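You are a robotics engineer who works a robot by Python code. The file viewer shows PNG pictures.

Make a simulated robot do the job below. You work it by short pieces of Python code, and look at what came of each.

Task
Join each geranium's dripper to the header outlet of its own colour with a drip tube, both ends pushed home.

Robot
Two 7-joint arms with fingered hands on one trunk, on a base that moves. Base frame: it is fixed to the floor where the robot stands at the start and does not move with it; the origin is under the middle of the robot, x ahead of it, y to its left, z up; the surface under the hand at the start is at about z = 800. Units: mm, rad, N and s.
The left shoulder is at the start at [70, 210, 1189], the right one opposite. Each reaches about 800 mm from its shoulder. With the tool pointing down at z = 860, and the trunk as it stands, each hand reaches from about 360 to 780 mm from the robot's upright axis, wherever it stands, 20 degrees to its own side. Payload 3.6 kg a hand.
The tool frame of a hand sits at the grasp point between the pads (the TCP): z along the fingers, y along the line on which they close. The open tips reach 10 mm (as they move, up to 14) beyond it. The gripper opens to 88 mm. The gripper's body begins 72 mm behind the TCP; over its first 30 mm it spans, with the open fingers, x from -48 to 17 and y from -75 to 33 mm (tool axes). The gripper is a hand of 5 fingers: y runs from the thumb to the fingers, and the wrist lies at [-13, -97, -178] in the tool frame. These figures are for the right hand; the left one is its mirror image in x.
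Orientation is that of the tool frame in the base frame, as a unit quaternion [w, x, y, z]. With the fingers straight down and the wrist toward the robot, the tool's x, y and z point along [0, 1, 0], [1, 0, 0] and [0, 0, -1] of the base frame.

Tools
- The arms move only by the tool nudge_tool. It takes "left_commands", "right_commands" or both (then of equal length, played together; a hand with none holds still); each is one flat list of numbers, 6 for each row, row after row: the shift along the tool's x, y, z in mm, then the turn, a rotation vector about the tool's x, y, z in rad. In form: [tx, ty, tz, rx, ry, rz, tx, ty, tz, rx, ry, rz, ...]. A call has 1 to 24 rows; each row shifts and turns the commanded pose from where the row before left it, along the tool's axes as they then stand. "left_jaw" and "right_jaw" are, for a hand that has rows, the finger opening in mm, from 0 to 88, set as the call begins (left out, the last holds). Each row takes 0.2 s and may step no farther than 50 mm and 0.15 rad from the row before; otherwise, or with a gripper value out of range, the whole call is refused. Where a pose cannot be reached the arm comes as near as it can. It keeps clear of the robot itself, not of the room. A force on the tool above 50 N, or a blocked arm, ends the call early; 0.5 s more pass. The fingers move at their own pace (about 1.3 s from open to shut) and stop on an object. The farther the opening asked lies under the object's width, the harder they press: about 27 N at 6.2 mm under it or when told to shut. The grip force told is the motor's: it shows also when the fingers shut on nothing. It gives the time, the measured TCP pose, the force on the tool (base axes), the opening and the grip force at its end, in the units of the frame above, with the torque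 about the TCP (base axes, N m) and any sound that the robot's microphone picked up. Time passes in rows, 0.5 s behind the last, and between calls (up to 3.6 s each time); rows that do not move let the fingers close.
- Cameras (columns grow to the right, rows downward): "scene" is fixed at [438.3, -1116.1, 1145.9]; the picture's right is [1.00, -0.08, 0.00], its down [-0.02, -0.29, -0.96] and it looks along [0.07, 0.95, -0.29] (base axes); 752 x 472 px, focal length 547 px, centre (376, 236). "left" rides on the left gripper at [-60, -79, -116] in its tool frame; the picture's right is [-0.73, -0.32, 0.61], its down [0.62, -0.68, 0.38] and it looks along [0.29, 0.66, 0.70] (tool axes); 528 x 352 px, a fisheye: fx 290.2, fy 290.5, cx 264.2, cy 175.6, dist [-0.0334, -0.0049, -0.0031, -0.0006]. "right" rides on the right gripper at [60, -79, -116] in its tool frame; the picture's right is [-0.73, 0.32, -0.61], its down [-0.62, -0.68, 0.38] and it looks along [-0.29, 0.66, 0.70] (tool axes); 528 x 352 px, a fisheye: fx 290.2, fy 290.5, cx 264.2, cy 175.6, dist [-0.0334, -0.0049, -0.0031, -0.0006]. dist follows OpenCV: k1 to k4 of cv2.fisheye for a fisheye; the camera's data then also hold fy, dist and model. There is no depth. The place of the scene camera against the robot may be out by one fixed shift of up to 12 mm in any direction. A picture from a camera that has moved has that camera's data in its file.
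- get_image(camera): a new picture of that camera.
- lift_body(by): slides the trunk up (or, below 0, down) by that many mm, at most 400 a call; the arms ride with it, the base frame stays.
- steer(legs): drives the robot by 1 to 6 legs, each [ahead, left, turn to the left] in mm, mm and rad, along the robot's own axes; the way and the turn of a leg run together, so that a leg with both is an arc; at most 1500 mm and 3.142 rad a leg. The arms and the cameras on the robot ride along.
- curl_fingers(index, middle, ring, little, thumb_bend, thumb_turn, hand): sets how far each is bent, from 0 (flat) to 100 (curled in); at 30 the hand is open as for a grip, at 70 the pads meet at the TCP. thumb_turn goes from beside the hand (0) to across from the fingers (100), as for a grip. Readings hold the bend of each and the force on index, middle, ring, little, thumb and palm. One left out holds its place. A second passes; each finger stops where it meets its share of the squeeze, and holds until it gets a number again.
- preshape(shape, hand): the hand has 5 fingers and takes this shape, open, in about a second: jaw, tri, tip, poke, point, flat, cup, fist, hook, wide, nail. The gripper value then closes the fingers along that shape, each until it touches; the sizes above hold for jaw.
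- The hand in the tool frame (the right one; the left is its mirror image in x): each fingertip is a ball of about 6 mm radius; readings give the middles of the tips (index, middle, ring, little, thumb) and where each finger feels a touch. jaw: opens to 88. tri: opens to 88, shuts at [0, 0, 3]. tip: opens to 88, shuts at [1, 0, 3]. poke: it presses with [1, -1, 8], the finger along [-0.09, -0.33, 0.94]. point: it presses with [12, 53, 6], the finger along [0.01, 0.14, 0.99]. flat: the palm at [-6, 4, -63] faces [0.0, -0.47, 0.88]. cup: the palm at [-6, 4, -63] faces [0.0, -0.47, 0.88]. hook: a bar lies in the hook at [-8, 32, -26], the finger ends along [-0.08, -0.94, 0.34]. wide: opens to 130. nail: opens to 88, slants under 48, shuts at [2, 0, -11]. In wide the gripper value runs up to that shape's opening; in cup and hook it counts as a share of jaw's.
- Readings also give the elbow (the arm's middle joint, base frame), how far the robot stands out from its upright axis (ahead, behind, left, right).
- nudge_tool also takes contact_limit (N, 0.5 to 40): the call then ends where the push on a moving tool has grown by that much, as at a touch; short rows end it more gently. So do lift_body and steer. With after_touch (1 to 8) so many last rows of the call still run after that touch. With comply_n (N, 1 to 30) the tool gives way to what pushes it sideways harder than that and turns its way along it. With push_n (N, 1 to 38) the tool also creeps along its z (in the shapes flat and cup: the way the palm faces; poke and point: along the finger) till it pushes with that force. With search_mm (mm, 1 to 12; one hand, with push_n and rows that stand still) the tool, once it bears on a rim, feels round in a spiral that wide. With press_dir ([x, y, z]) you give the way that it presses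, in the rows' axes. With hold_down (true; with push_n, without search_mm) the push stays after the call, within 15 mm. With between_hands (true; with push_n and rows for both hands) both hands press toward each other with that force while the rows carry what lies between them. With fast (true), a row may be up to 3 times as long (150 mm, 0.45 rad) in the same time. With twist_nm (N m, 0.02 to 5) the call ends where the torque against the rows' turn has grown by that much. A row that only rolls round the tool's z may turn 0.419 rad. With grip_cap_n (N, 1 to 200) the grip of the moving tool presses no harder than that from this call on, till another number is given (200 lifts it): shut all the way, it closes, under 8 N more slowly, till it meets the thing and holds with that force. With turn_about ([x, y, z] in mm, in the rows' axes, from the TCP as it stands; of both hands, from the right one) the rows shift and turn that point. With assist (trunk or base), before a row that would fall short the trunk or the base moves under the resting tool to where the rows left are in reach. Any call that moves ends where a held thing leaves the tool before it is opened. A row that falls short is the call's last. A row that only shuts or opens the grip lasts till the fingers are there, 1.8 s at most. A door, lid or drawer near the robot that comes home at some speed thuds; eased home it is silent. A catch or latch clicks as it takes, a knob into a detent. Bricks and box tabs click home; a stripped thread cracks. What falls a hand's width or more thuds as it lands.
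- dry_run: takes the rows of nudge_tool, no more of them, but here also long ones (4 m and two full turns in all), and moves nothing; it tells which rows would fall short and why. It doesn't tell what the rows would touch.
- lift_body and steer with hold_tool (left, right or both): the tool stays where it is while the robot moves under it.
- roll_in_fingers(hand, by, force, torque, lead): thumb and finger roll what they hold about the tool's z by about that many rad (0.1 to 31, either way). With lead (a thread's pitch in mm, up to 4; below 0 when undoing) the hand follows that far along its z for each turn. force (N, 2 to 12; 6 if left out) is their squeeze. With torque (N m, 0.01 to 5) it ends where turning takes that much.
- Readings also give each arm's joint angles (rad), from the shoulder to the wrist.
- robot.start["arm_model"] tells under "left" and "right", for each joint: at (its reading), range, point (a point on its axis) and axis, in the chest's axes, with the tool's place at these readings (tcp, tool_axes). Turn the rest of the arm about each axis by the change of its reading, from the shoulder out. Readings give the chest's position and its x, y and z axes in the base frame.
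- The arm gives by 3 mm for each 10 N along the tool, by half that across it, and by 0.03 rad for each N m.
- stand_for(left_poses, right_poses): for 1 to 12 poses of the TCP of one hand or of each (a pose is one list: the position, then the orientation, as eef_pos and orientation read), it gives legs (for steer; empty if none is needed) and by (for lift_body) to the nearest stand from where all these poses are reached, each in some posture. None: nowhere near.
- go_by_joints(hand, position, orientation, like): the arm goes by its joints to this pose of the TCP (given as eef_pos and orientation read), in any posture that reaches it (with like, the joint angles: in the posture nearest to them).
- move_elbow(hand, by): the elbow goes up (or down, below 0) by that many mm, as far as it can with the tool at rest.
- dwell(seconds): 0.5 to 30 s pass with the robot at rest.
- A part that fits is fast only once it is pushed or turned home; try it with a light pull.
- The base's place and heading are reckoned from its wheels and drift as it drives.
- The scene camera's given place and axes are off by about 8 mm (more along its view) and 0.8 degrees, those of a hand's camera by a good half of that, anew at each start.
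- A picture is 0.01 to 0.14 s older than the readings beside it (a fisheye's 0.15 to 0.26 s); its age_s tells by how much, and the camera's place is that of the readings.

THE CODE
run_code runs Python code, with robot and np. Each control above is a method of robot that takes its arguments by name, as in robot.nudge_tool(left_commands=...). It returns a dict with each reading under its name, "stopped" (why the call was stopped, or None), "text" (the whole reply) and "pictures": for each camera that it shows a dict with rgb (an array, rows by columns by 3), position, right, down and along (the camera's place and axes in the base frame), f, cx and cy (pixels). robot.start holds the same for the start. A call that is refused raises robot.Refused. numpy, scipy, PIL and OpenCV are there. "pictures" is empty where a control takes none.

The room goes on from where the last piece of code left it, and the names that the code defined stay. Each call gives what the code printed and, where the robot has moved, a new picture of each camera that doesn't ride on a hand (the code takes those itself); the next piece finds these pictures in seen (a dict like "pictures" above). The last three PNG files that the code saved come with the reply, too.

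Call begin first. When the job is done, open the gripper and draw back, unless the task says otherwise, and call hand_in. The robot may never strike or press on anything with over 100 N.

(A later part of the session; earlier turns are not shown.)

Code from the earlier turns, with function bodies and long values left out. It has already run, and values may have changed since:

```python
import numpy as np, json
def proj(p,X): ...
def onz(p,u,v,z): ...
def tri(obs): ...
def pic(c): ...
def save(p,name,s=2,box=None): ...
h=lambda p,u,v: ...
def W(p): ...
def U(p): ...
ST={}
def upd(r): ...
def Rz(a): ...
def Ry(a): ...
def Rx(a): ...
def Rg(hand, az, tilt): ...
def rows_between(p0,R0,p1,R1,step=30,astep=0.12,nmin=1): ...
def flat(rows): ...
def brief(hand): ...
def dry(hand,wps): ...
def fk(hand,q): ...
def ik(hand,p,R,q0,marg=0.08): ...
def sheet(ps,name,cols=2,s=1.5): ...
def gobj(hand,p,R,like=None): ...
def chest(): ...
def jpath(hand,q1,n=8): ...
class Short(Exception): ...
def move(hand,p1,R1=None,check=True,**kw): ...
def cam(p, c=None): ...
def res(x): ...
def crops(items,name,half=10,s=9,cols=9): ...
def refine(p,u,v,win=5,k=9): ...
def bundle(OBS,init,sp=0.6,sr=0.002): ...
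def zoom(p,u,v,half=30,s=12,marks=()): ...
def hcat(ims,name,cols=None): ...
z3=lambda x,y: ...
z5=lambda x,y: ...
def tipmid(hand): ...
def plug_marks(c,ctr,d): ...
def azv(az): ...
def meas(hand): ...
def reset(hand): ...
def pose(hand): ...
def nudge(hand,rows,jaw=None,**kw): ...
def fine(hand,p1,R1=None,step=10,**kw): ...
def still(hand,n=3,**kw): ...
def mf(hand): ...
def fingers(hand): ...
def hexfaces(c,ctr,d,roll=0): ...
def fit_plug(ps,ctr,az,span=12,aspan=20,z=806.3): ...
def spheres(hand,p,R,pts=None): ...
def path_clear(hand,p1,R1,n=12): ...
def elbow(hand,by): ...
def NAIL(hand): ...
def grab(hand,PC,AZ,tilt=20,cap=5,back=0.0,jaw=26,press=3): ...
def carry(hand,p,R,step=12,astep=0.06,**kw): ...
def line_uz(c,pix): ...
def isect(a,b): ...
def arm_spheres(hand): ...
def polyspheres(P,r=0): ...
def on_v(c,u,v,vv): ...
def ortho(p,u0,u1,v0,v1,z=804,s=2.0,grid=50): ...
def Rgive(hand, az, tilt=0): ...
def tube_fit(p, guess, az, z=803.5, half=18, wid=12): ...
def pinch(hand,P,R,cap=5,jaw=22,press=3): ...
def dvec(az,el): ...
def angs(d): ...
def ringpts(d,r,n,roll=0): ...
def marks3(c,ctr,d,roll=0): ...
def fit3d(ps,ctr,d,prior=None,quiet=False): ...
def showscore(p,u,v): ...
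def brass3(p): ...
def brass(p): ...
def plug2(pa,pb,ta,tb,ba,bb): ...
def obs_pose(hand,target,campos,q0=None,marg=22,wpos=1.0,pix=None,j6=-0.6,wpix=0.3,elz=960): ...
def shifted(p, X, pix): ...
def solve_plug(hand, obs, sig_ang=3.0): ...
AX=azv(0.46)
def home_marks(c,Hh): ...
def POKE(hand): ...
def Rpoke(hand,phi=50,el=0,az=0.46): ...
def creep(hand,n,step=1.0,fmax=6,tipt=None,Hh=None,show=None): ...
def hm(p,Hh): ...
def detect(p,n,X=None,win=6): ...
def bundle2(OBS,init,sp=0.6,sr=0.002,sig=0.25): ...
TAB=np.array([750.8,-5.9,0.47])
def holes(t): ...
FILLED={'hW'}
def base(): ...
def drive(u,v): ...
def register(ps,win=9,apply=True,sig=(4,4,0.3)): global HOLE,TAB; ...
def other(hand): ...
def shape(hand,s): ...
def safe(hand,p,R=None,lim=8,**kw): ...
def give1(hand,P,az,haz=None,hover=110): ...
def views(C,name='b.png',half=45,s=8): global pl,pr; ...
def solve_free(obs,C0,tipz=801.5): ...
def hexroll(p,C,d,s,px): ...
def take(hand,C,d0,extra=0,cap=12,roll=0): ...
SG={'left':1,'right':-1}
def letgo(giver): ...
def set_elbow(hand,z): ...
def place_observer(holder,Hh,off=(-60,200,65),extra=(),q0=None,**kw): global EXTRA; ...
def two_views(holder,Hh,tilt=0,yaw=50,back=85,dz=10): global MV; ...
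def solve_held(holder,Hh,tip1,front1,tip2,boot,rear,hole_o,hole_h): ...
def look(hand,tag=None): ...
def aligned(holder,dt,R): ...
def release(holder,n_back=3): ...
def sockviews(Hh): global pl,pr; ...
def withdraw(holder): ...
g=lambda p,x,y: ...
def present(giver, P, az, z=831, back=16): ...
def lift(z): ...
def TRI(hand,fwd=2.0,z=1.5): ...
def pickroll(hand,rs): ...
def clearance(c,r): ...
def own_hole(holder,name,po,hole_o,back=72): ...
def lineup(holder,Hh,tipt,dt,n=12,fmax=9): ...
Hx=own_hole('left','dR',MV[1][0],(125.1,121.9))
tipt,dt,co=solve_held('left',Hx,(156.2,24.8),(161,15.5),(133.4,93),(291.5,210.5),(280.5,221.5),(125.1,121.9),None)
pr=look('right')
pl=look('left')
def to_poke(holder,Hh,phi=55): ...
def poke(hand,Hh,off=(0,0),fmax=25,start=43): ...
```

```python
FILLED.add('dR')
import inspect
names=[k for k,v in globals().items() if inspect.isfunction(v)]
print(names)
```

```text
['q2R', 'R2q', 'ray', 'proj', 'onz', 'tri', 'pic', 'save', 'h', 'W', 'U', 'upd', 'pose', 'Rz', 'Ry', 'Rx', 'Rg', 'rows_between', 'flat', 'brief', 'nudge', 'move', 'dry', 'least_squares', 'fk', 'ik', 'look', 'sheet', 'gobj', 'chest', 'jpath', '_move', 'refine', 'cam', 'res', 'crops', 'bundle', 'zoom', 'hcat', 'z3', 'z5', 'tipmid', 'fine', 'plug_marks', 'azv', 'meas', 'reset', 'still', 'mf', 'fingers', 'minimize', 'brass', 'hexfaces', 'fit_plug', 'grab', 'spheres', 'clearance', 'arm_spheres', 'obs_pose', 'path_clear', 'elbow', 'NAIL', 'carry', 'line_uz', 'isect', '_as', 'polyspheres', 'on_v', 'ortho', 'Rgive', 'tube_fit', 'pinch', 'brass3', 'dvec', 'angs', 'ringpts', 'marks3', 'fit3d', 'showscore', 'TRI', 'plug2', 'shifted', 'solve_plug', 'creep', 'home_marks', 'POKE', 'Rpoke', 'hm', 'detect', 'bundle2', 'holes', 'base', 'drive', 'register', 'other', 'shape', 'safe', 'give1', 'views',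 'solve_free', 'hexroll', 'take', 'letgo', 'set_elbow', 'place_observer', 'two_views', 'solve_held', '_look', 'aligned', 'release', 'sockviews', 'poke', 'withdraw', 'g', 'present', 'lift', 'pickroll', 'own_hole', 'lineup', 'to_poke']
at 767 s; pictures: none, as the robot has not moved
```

```python
withdraw('left'); print(base(),chest())
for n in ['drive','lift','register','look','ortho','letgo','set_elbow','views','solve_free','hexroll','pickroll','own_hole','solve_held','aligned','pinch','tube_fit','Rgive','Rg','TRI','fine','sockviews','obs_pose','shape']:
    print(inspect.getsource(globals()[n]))
```

```text
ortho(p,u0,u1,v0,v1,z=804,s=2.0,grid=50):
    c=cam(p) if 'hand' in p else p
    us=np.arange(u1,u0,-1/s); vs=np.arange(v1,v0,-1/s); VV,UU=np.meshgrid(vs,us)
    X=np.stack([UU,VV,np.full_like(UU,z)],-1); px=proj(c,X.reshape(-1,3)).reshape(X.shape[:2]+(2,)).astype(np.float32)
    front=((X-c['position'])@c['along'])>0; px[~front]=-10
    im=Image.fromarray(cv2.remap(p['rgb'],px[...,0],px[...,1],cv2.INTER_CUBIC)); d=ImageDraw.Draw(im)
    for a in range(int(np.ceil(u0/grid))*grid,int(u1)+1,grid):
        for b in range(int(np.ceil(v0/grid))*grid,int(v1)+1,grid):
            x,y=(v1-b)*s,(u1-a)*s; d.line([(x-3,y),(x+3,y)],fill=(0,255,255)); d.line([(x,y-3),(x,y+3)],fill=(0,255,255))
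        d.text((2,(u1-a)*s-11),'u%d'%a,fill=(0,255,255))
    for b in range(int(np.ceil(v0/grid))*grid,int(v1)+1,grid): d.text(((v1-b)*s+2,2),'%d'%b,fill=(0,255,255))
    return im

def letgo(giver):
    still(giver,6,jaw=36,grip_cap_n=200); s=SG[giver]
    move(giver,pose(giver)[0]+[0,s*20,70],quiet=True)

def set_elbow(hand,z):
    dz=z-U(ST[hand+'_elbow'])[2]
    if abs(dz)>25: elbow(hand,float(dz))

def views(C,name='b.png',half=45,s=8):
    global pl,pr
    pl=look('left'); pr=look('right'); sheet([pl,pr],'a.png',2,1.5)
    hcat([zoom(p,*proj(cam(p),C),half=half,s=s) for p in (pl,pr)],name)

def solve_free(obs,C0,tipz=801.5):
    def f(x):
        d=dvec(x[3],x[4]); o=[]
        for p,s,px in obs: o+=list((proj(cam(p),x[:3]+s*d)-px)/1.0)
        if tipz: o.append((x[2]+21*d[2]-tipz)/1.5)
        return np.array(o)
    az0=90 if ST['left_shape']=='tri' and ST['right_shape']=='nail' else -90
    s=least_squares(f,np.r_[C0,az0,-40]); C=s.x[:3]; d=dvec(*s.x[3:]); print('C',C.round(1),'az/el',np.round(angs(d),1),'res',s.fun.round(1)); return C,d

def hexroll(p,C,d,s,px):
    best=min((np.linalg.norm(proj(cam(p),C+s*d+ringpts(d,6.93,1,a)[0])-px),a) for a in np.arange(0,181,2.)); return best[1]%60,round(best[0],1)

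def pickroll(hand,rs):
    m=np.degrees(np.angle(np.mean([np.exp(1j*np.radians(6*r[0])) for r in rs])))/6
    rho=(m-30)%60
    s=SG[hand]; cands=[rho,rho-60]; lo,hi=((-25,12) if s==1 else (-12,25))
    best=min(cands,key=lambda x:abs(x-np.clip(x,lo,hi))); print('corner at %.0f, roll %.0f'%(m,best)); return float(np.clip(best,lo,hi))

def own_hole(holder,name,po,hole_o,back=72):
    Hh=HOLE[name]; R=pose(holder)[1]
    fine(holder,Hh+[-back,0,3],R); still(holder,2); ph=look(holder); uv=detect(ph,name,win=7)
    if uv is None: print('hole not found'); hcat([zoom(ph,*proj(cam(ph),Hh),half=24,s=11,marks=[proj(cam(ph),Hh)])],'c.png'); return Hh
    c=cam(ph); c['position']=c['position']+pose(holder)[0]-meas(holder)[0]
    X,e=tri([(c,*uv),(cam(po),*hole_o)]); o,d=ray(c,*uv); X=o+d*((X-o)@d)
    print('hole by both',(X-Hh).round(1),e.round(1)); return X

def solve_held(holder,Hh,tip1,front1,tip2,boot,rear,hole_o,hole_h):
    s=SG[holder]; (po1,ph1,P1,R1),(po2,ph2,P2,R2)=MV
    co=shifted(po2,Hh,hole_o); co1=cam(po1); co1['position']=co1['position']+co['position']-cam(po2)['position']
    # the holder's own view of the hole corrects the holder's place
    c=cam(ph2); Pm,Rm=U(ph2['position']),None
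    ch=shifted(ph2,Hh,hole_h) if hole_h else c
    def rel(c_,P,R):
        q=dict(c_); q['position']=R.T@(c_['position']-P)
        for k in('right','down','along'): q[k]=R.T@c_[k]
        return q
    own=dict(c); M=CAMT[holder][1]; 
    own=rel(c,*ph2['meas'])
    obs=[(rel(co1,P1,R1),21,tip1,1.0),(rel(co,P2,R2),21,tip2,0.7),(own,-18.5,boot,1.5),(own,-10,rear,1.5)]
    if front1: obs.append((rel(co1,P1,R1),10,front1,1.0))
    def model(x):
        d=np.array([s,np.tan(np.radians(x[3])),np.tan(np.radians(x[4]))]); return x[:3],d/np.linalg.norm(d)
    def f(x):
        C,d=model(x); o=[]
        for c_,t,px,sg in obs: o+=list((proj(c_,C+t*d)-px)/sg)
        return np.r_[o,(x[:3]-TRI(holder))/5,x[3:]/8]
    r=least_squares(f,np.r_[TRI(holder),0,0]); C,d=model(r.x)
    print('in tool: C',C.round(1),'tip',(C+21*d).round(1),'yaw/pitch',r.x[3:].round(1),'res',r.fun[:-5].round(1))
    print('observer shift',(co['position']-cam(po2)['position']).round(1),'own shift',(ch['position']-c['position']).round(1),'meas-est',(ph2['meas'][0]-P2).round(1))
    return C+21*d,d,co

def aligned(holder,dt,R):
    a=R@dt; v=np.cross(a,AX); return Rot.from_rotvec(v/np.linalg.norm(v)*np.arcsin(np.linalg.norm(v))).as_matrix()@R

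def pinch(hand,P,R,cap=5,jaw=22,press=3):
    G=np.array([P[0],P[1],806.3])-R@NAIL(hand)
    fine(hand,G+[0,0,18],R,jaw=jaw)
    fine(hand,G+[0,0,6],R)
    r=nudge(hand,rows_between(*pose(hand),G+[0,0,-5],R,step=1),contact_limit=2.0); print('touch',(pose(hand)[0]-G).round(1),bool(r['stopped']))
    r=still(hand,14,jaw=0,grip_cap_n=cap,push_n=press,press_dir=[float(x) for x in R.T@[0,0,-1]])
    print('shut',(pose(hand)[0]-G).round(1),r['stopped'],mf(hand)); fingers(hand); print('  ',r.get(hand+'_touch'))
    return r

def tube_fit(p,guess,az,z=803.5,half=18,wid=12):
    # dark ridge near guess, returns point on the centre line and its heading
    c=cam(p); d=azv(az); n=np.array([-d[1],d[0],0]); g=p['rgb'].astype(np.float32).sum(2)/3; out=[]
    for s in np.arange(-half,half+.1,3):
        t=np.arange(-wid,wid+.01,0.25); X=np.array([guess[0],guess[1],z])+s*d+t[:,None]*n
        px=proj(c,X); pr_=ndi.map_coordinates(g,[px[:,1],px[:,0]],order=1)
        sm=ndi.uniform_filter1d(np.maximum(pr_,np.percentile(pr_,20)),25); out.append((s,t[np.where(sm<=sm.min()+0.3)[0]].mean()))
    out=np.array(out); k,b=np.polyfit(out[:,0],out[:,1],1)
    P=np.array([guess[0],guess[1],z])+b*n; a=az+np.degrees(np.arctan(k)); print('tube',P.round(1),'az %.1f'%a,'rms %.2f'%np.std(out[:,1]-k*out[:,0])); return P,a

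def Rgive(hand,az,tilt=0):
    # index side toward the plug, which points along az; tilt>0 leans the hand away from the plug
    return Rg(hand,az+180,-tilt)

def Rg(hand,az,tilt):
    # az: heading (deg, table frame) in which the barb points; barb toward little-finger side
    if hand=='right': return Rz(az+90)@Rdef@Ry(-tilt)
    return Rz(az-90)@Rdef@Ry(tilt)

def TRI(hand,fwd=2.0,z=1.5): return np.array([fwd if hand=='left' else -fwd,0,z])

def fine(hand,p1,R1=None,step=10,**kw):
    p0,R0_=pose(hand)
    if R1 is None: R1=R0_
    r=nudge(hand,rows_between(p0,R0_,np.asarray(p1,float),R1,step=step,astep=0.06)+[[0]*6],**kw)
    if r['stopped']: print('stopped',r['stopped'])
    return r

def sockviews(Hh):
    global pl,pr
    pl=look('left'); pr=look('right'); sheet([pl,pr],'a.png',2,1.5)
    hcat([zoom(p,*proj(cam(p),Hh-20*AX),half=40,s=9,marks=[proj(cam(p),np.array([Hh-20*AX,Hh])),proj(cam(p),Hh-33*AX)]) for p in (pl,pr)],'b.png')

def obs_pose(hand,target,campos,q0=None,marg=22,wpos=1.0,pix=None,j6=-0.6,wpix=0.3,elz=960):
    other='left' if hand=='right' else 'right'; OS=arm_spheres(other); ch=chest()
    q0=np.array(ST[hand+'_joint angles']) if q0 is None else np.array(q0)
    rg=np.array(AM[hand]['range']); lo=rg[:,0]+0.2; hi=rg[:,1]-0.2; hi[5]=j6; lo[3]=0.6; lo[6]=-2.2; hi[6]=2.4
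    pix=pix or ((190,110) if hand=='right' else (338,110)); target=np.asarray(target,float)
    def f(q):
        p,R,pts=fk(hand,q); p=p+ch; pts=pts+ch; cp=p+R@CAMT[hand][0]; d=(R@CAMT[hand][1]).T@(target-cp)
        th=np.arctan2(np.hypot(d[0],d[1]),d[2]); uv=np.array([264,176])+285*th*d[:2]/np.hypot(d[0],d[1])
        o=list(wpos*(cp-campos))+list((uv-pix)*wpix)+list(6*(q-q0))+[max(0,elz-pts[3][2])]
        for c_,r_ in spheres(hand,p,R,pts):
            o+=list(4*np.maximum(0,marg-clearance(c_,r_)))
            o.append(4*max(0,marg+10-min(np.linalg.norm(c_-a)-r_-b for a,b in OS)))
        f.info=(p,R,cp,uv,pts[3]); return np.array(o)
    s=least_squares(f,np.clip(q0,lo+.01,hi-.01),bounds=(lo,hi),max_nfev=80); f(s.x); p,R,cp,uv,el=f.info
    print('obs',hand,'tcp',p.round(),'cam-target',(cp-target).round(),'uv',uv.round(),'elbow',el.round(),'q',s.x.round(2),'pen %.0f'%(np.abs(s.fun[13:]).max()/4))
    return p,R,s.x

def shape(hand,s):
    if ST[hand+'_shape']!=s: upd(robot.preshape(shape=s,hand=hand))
at 778 s; pictures: scene
```

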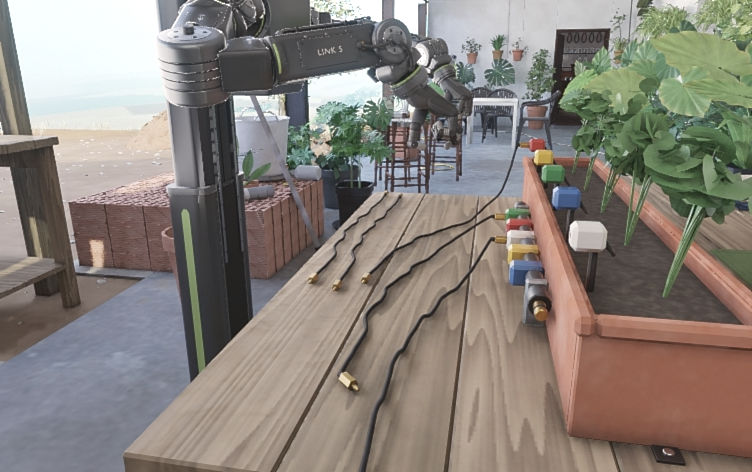

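```python
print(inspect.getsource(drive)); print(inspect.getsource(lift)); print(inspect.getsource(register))
lift(1180); drive(50,-60); print(base(),chest())
shape('left','nail'); shape('right','tri')
b=base()[0]
move('left',[b[0]+470,b[1]+130,930],Rg('left',70,0),quiet=True); move('right',[b[0]+470,b[1]-200,930],Rg('right',-70,0),quiet=True); still('left',3)
pl=look('left'); pr=look('right'); register([pl,pr]); sheet([pl,pr],'a.png',2,1.5)
hcat([ortho(pl,400,760,-250,200,s=1.6),ortho(pr,400,760,-350,100,s=1.6)],'b.png'); brief('left'); brief('right')
```

```text
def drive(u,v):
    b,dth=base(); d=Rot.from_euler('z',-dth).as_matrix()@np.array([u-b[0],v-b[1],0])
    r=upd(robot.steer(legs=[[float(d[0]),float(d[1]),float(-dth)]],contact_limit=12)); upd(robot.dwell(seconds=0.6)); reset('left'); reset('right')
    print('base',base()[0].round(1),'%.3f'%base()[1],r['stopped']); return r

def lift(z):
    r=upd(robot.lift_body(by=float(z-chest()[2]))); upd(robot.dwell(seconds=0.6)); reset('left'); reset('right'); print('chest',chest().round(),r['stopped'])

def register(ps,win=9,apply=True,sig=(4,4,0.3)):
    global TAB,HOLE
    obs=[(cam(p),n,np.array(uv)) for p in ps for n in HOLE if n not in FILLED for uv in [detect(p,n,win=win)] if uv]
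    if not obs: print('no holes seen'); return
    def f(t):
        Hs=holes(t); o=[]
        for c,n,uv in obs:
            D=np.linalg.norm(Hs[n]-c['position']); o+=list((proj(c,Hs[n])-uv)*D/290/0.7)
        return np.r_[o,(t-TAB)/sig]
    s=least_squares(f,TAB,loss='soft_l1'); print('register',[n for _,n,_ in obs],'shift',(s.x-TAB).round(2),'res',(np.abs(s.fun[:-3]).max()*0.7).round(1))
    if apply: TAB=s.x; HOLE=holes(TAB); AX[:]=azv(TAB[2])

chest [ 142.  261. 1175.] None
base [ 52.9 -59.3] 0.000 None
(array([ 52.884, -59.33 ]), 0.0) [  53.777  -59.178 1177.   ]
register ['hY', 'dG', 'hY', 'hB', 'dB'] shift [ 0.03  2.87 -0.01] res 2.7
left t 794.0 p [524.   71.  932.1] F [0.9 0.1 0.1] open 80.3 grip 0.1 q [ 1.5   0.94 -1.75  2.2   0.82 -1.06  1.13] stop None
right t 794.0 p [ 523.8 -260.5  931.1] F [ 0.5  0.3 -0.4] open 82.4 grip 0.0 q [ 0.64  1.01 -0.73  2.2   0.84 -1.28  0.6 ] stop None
at 795 s; pictures: scene, a.png, b.png
```

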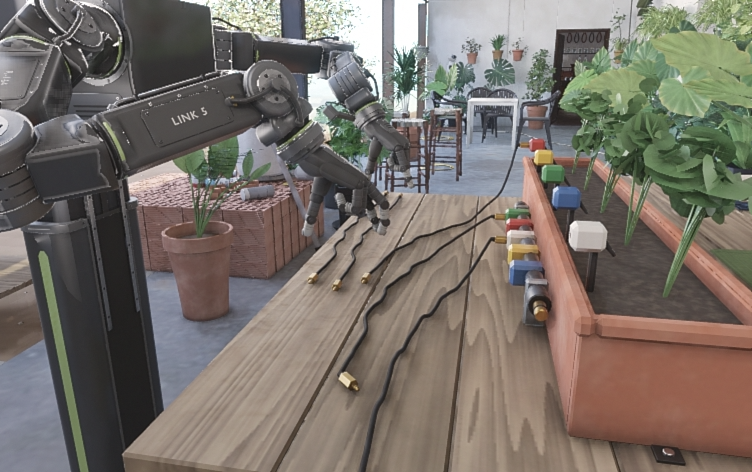

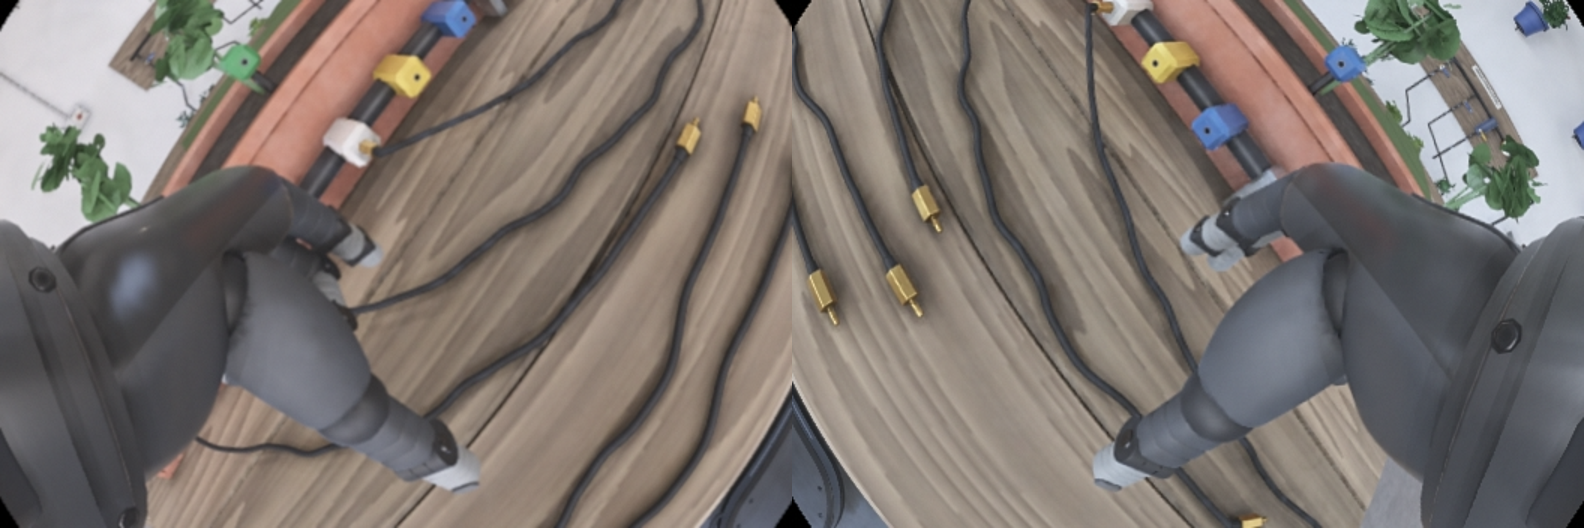

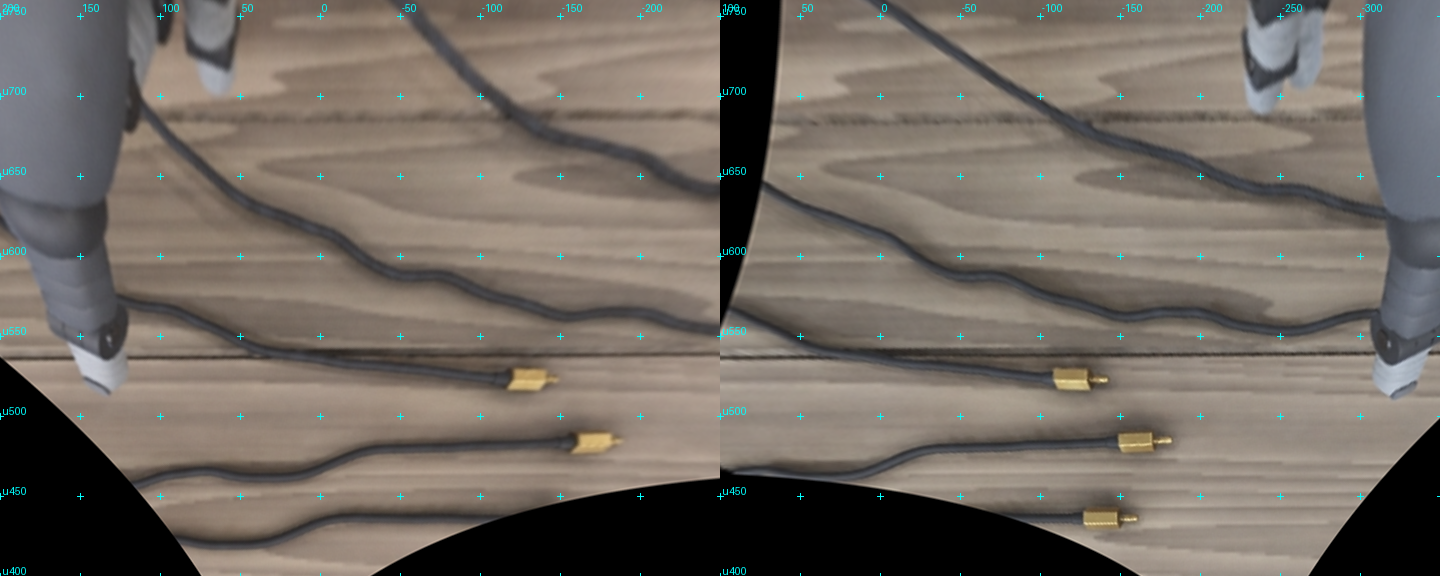

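```python
move('right',[540,-290,950],Rg('right',-80,0),quiet=True)
Q,a=give1('left',[533,-9],-95)
```

```text
tube [536.8 -19.4 803.5] az -92.5 rms 0.16
touch [ 0.2  0.9 -1. ] True
shut [ 0.5  0.7 -1. ] None [ 0.59 -0.27  2.86]
  tips [-3.5, 4.7, -9.9] [-1.6, -10.1, -10.9] ff [3.0, 0.0, 0.1, 0.1, 0.0, 0.0] open 0.0 grip 4.8
   [[-5.8, 2.1, -4.3], None, None, None, None]
left t 810.9 p [538.6  -7.  819.4] F [-0.4  0.6 -0.2] open 0.0 grip 4.9 q [ 1.37  0.52 -1.95  1.91  0.52 -1.18  1.69] stop None
at 811 s; pictures: scene
```

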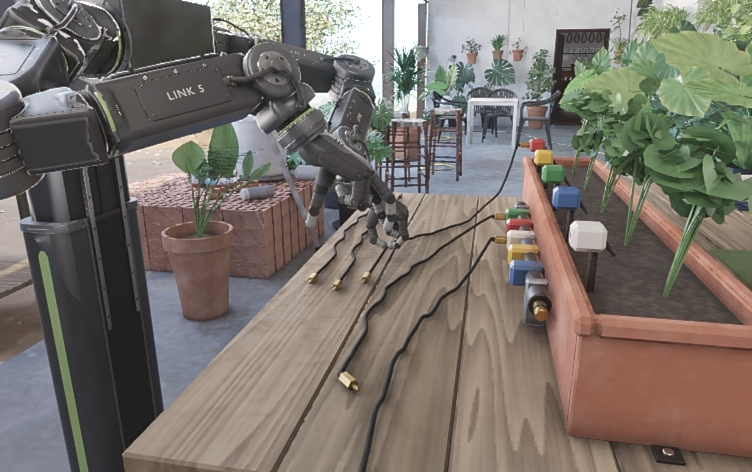

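```python
still('left',3); fingers('left'); print(ST.get('left_touch'))
views(np.array([533,-40,815]),half=70,s=5)
```

```text
tips [-3.5, 4.7, -9.9] [-1.6, -10.1, -10.9] ff [0.1, 0.0, 0.1, 0.0, 0.0, 0.0] open 0.0 grip 5.1
[[-5.8, 2.1, -4.3], None, None, None, None]
at 812 s; pictures: scene, a.png, b.png
```

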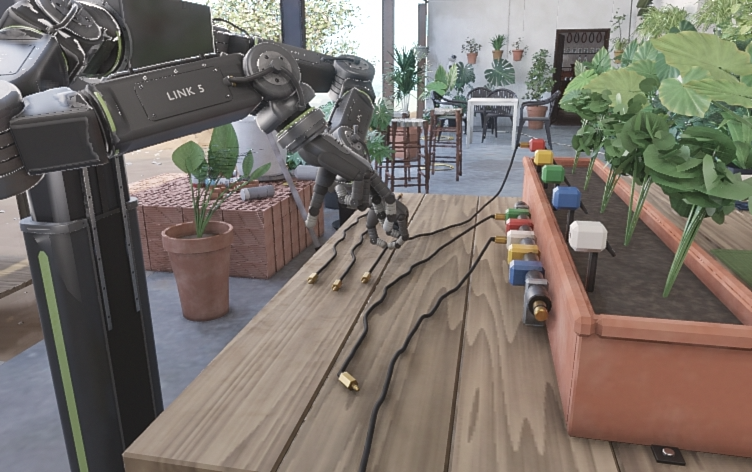

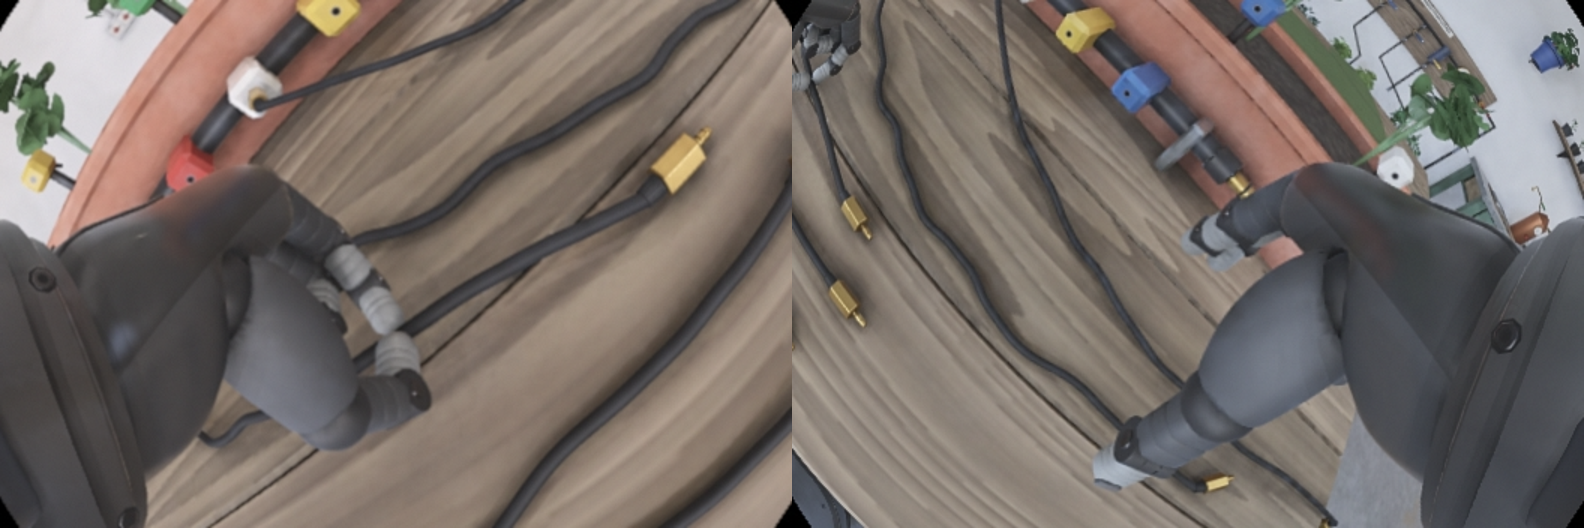

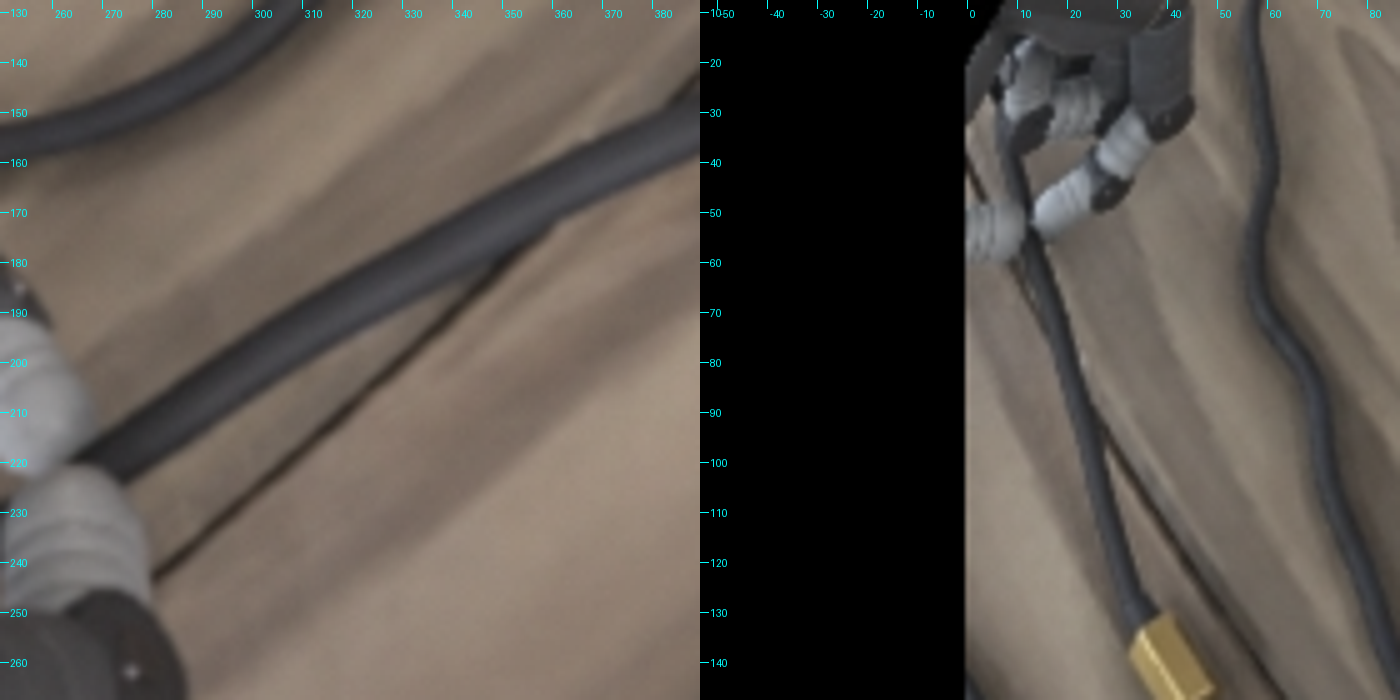

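```python
hcat([ortho(pl,470,620,-170,60,s=3),ortho(pr,470,620,-170,60,s=3)],'b.png')
print(proj(cam(pl),np.array([536.8,-19.4,803.5])),proj(cam(pr),np.array([536.8,-19.4,803.5])),proj(cam(pr),np.array([536.8,-19.4,827])))
print(ST['left_fingertips'],pose('left'))
```

```text
[298.445 224.691] [13.707 72.446] [13.552 57.917]
[[-3.5, 4.7, -9.9], [7.6, -2.4, -47.7], [21.1, -3.7, -53.5], [30.7, -5.0, -59.0], [-1.6, -10.1, -10.9]] (array([538.61 ,  -6.967, 819.372]), array([[ 0.084,  0.997, -0.001],
       [ 0.997, -0.084,  0.002],
       [ 0.002, -0.001, -1.   ]]))
at 812 s; pictures: b.png
```

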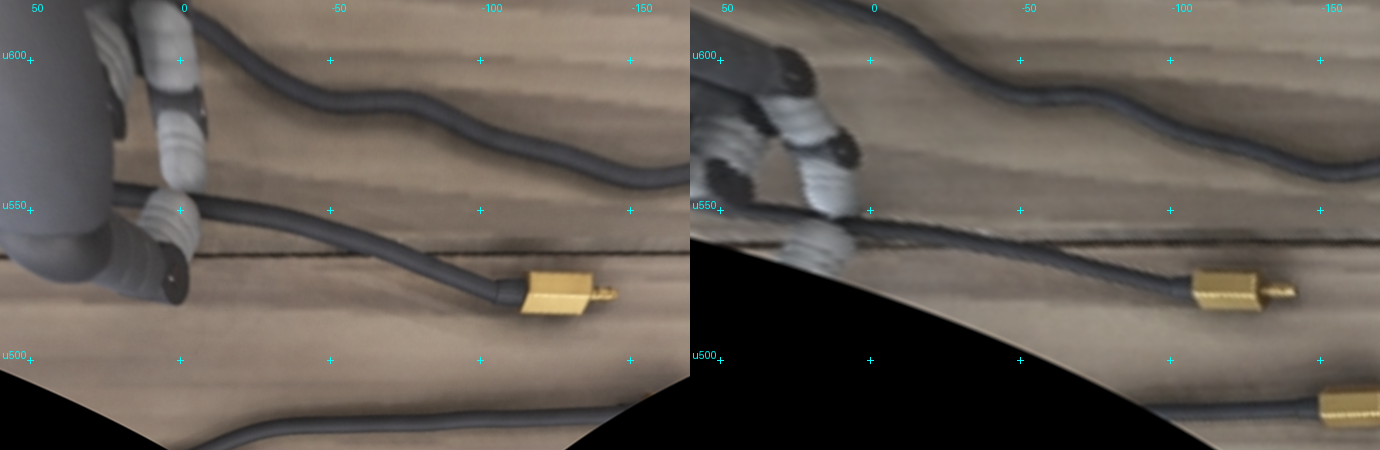

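```python
C=present('left',[541,16],-92,z=833,back=20); brief('left'); brief('right'); print(C)
```

```text
tips [-3.5, 4.7, -9.9] [-1.6, -10.1, -10.9] ff [0.0, 0.1, 0.1, 0.1, 0.1, 0.0] open 0.0 grip 5.0
right t 817.1 p [ 536.9 -129.2  867. ] F [ 0.6  0.1 -0.6] open 28.0 grip 0.1 q [ 0.45  0.73 -0.83  2.05  0.53 -0.94  1.26] stop None
   err 1.1 mm 0.2 deg
left t 820.2 p [540.8  15.8 832.5] F [0.8 0.  0.2] open 0.0 grip 4.6 q [ 1.35  0.68 -1.91  1.98  0.48 -1.02  1.74] stop None
right t 820.2 p [ 536.9 -129.2  867. ] F [ 0.3 -0.1 -0.6] open 28.0 grip 0.0 q [ 0.46  0.73 -0.83  2.05  0.53 -0.94  1.26] stop None
[537.091 -95.932 815.   ]
at 820 s; pictures: scene, a.png, b.png
```

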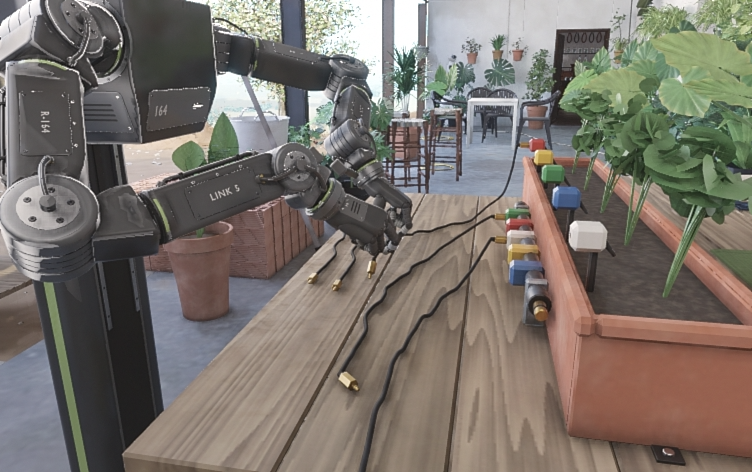

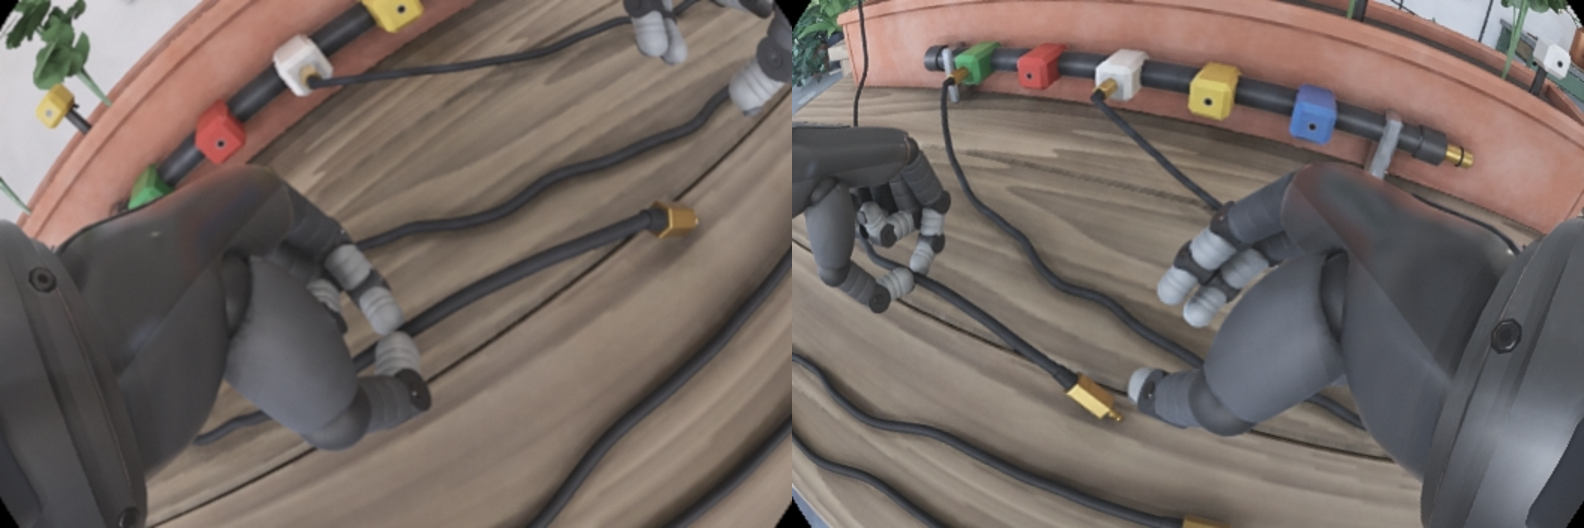

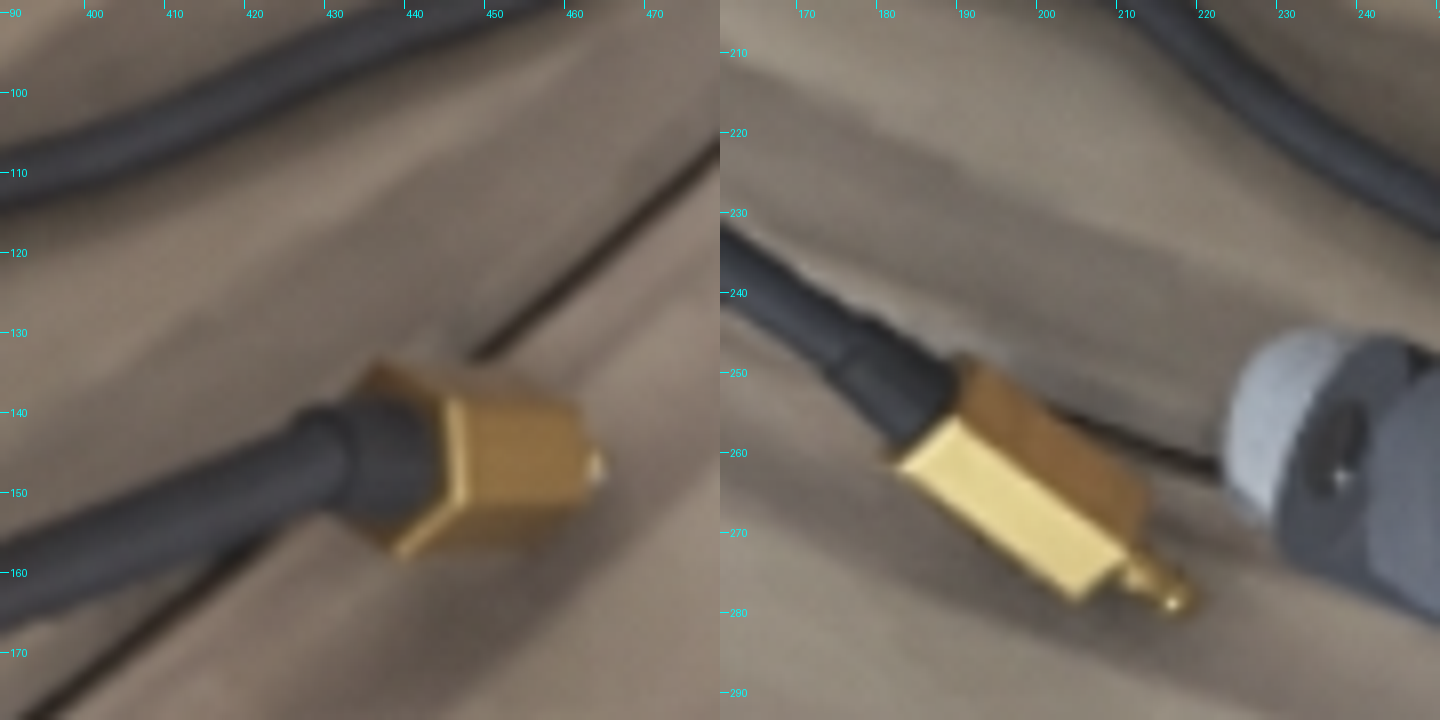

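```python
C,d0=solve_free([(pl,21,(464.3,147)),(pl,-18.5,(430.1,146.3)),(pl,-10,(438.3,146)),(pr,21,(219,279.1)),(pr,-18.5,(177.1,247.5)),(pr,-10,(186.4,254.8))],C)
rs=[hexroll(pl,C,d0,-10,(446.4,138.8)),hexroll(pl,C,d0,-10,(447,151.4)),hexroll(pr,C,d0,-10,(189.9,255.8))]; print(rs); rho=pickroll('right',rs); print(rho)
```

```text
C [524.7 -95.1 816. ] az/el [-93.7 -41.8] res [-0.5  0.2  0.4  0.1  0.5  0.6  0.7  0.4 -0.2 -0.9  0.1 -0.5  0.3]
[(np.float64(42.0), np.float64(0.2)), (np.float64(42.0), np.float64(1.1)), (np.float64(46.0), np.float64(0.1))]
corner at -17, roll 13
13.324540218035452
at 820 s; pictures: none, as the robot has not moved
```

```python
take('right',C,d0,extra=4,roll=rho); views(C+[0,0,8])
```

```text
right t 824.0 p [524.7 -94.2 818.3] F [0.4 0.5 0.1] open 28.1 grip 0.1 q [ 0.18  0.53 -0.81  2.01 -0.1  -0.84  1.5 ] stop None
  tips [7.5, 8.0, 3.5] [0.6, -11.3, 1.4] ff [5.9, 6.3, 0.0, 0.0, 12.3, 0.0] open 6.5 grip 12.1
[-7.5, 8.1, 2.5] [[8.0, 5.7, 3.2], [-6.8, 4.2, 2.6], None, None, [0.1, -7.8, 3.0]]
  tips [7.5, 8.0, 3.5] [0.6, -11.3, 1.4] ff [6.0, 6.3, 0.0, 0.1, 12.3, 0.0] open 6.6 grip 12.0
[[7.3, 5.1, 3.2], [-6.7, 4.4, 3.2], None, None, [-0.7, -8.1, 3.8]]
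at 829 s; pictures: scene, a.png, b.png
```

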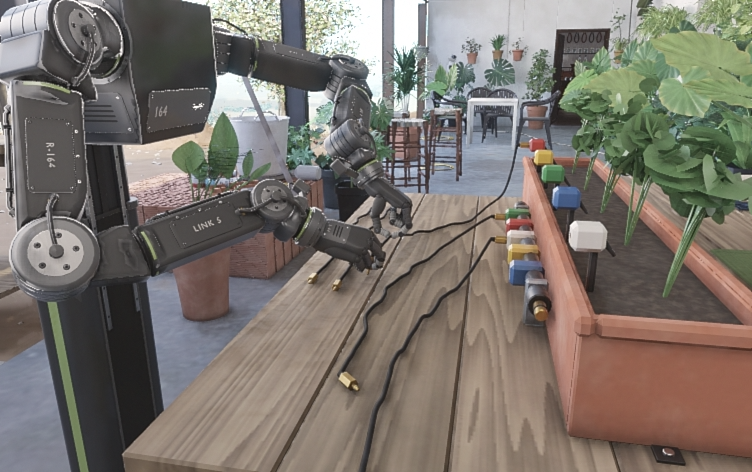

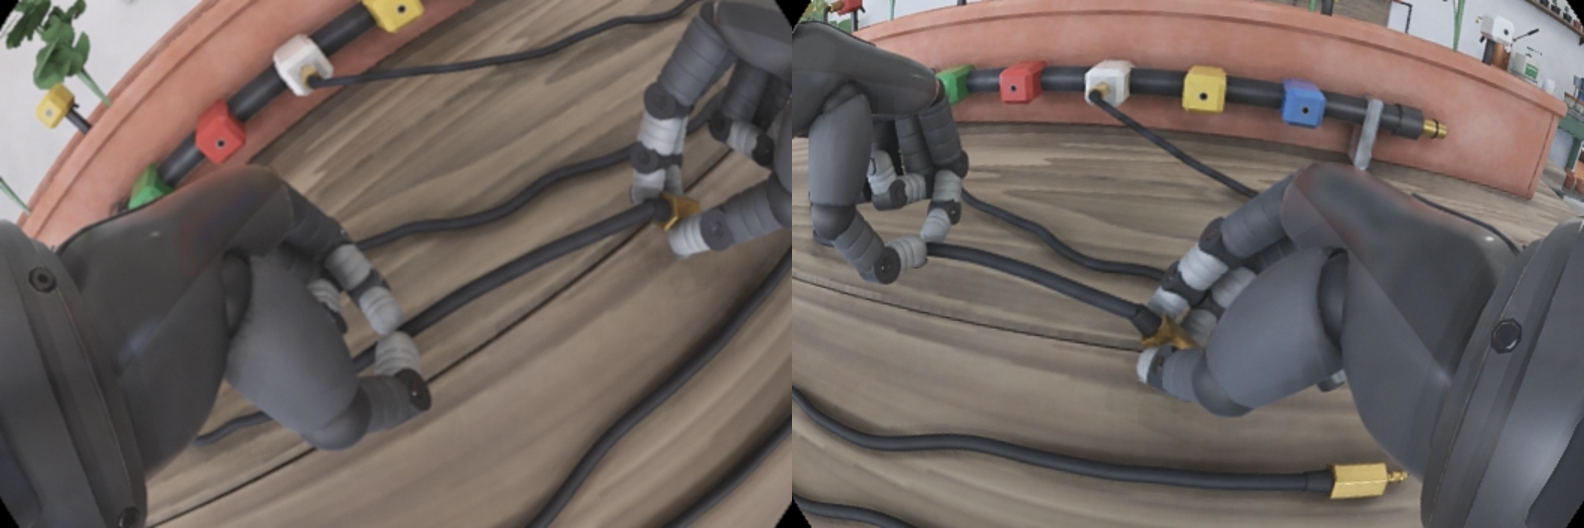

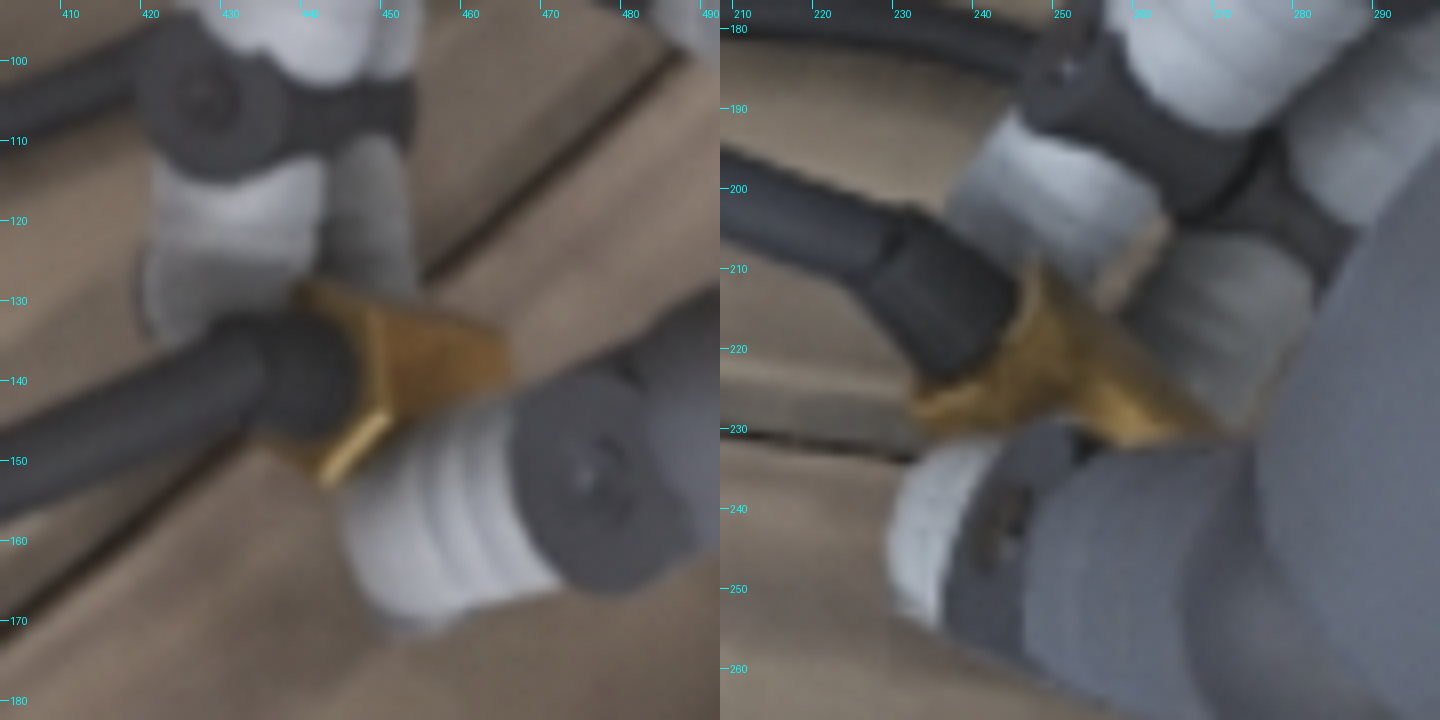

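```python
letgo('left'); b=base()[0]
move('left',[b[0]+490,b[1]+230,960],Rg('left',45,10),quiet=True); set_elbow('left',1070)
carry('right',[540,-95,865],Rg('right',-75,-15),quiet=True)
carry('right',[560,-90,875],Rg('right',-50,0),quiet=True)
brief('left'); brief('right'); views(pose('right')[0],half=90,s=4)
```

```text
elbow [ 242.  414. 1072.] [ 0.71  1.09 -0.69  2.1   1.13 -1.17 -0.03] None
  tips [7.5, 8.0, 3.5] [0.9, -10.8, 2.0] ff [6.2, 5.9, 0.1, 0.1, 12.1, 0.0] open 6.6 grip 11.7
  tips [7.5, 8.0, 3.5] [0.9, -11.5, 3.5] ff [5.7, 5.6, 0.2, 0.1, 11.5, 0.0] open 5.8 grip 12.4
left t 842.0 p [542.5 172.7 959.3] F [-0.1  0.6  0.7] open 35.5 grip 0.0 q [ 0.71  1.09 -0.69  2.1   1.13 -1.16 -0.02] stop None
right t 842.0 p [560.1 -91.  874.7] F [ 0.3 -1.2  0.6] open 5.8 grip 12.4 q [ 0.89  0.56 -1.13  1.85  0.77 -1.16  0.45] stop None
at 842 s; pictures: scene, a.png, b.png
```

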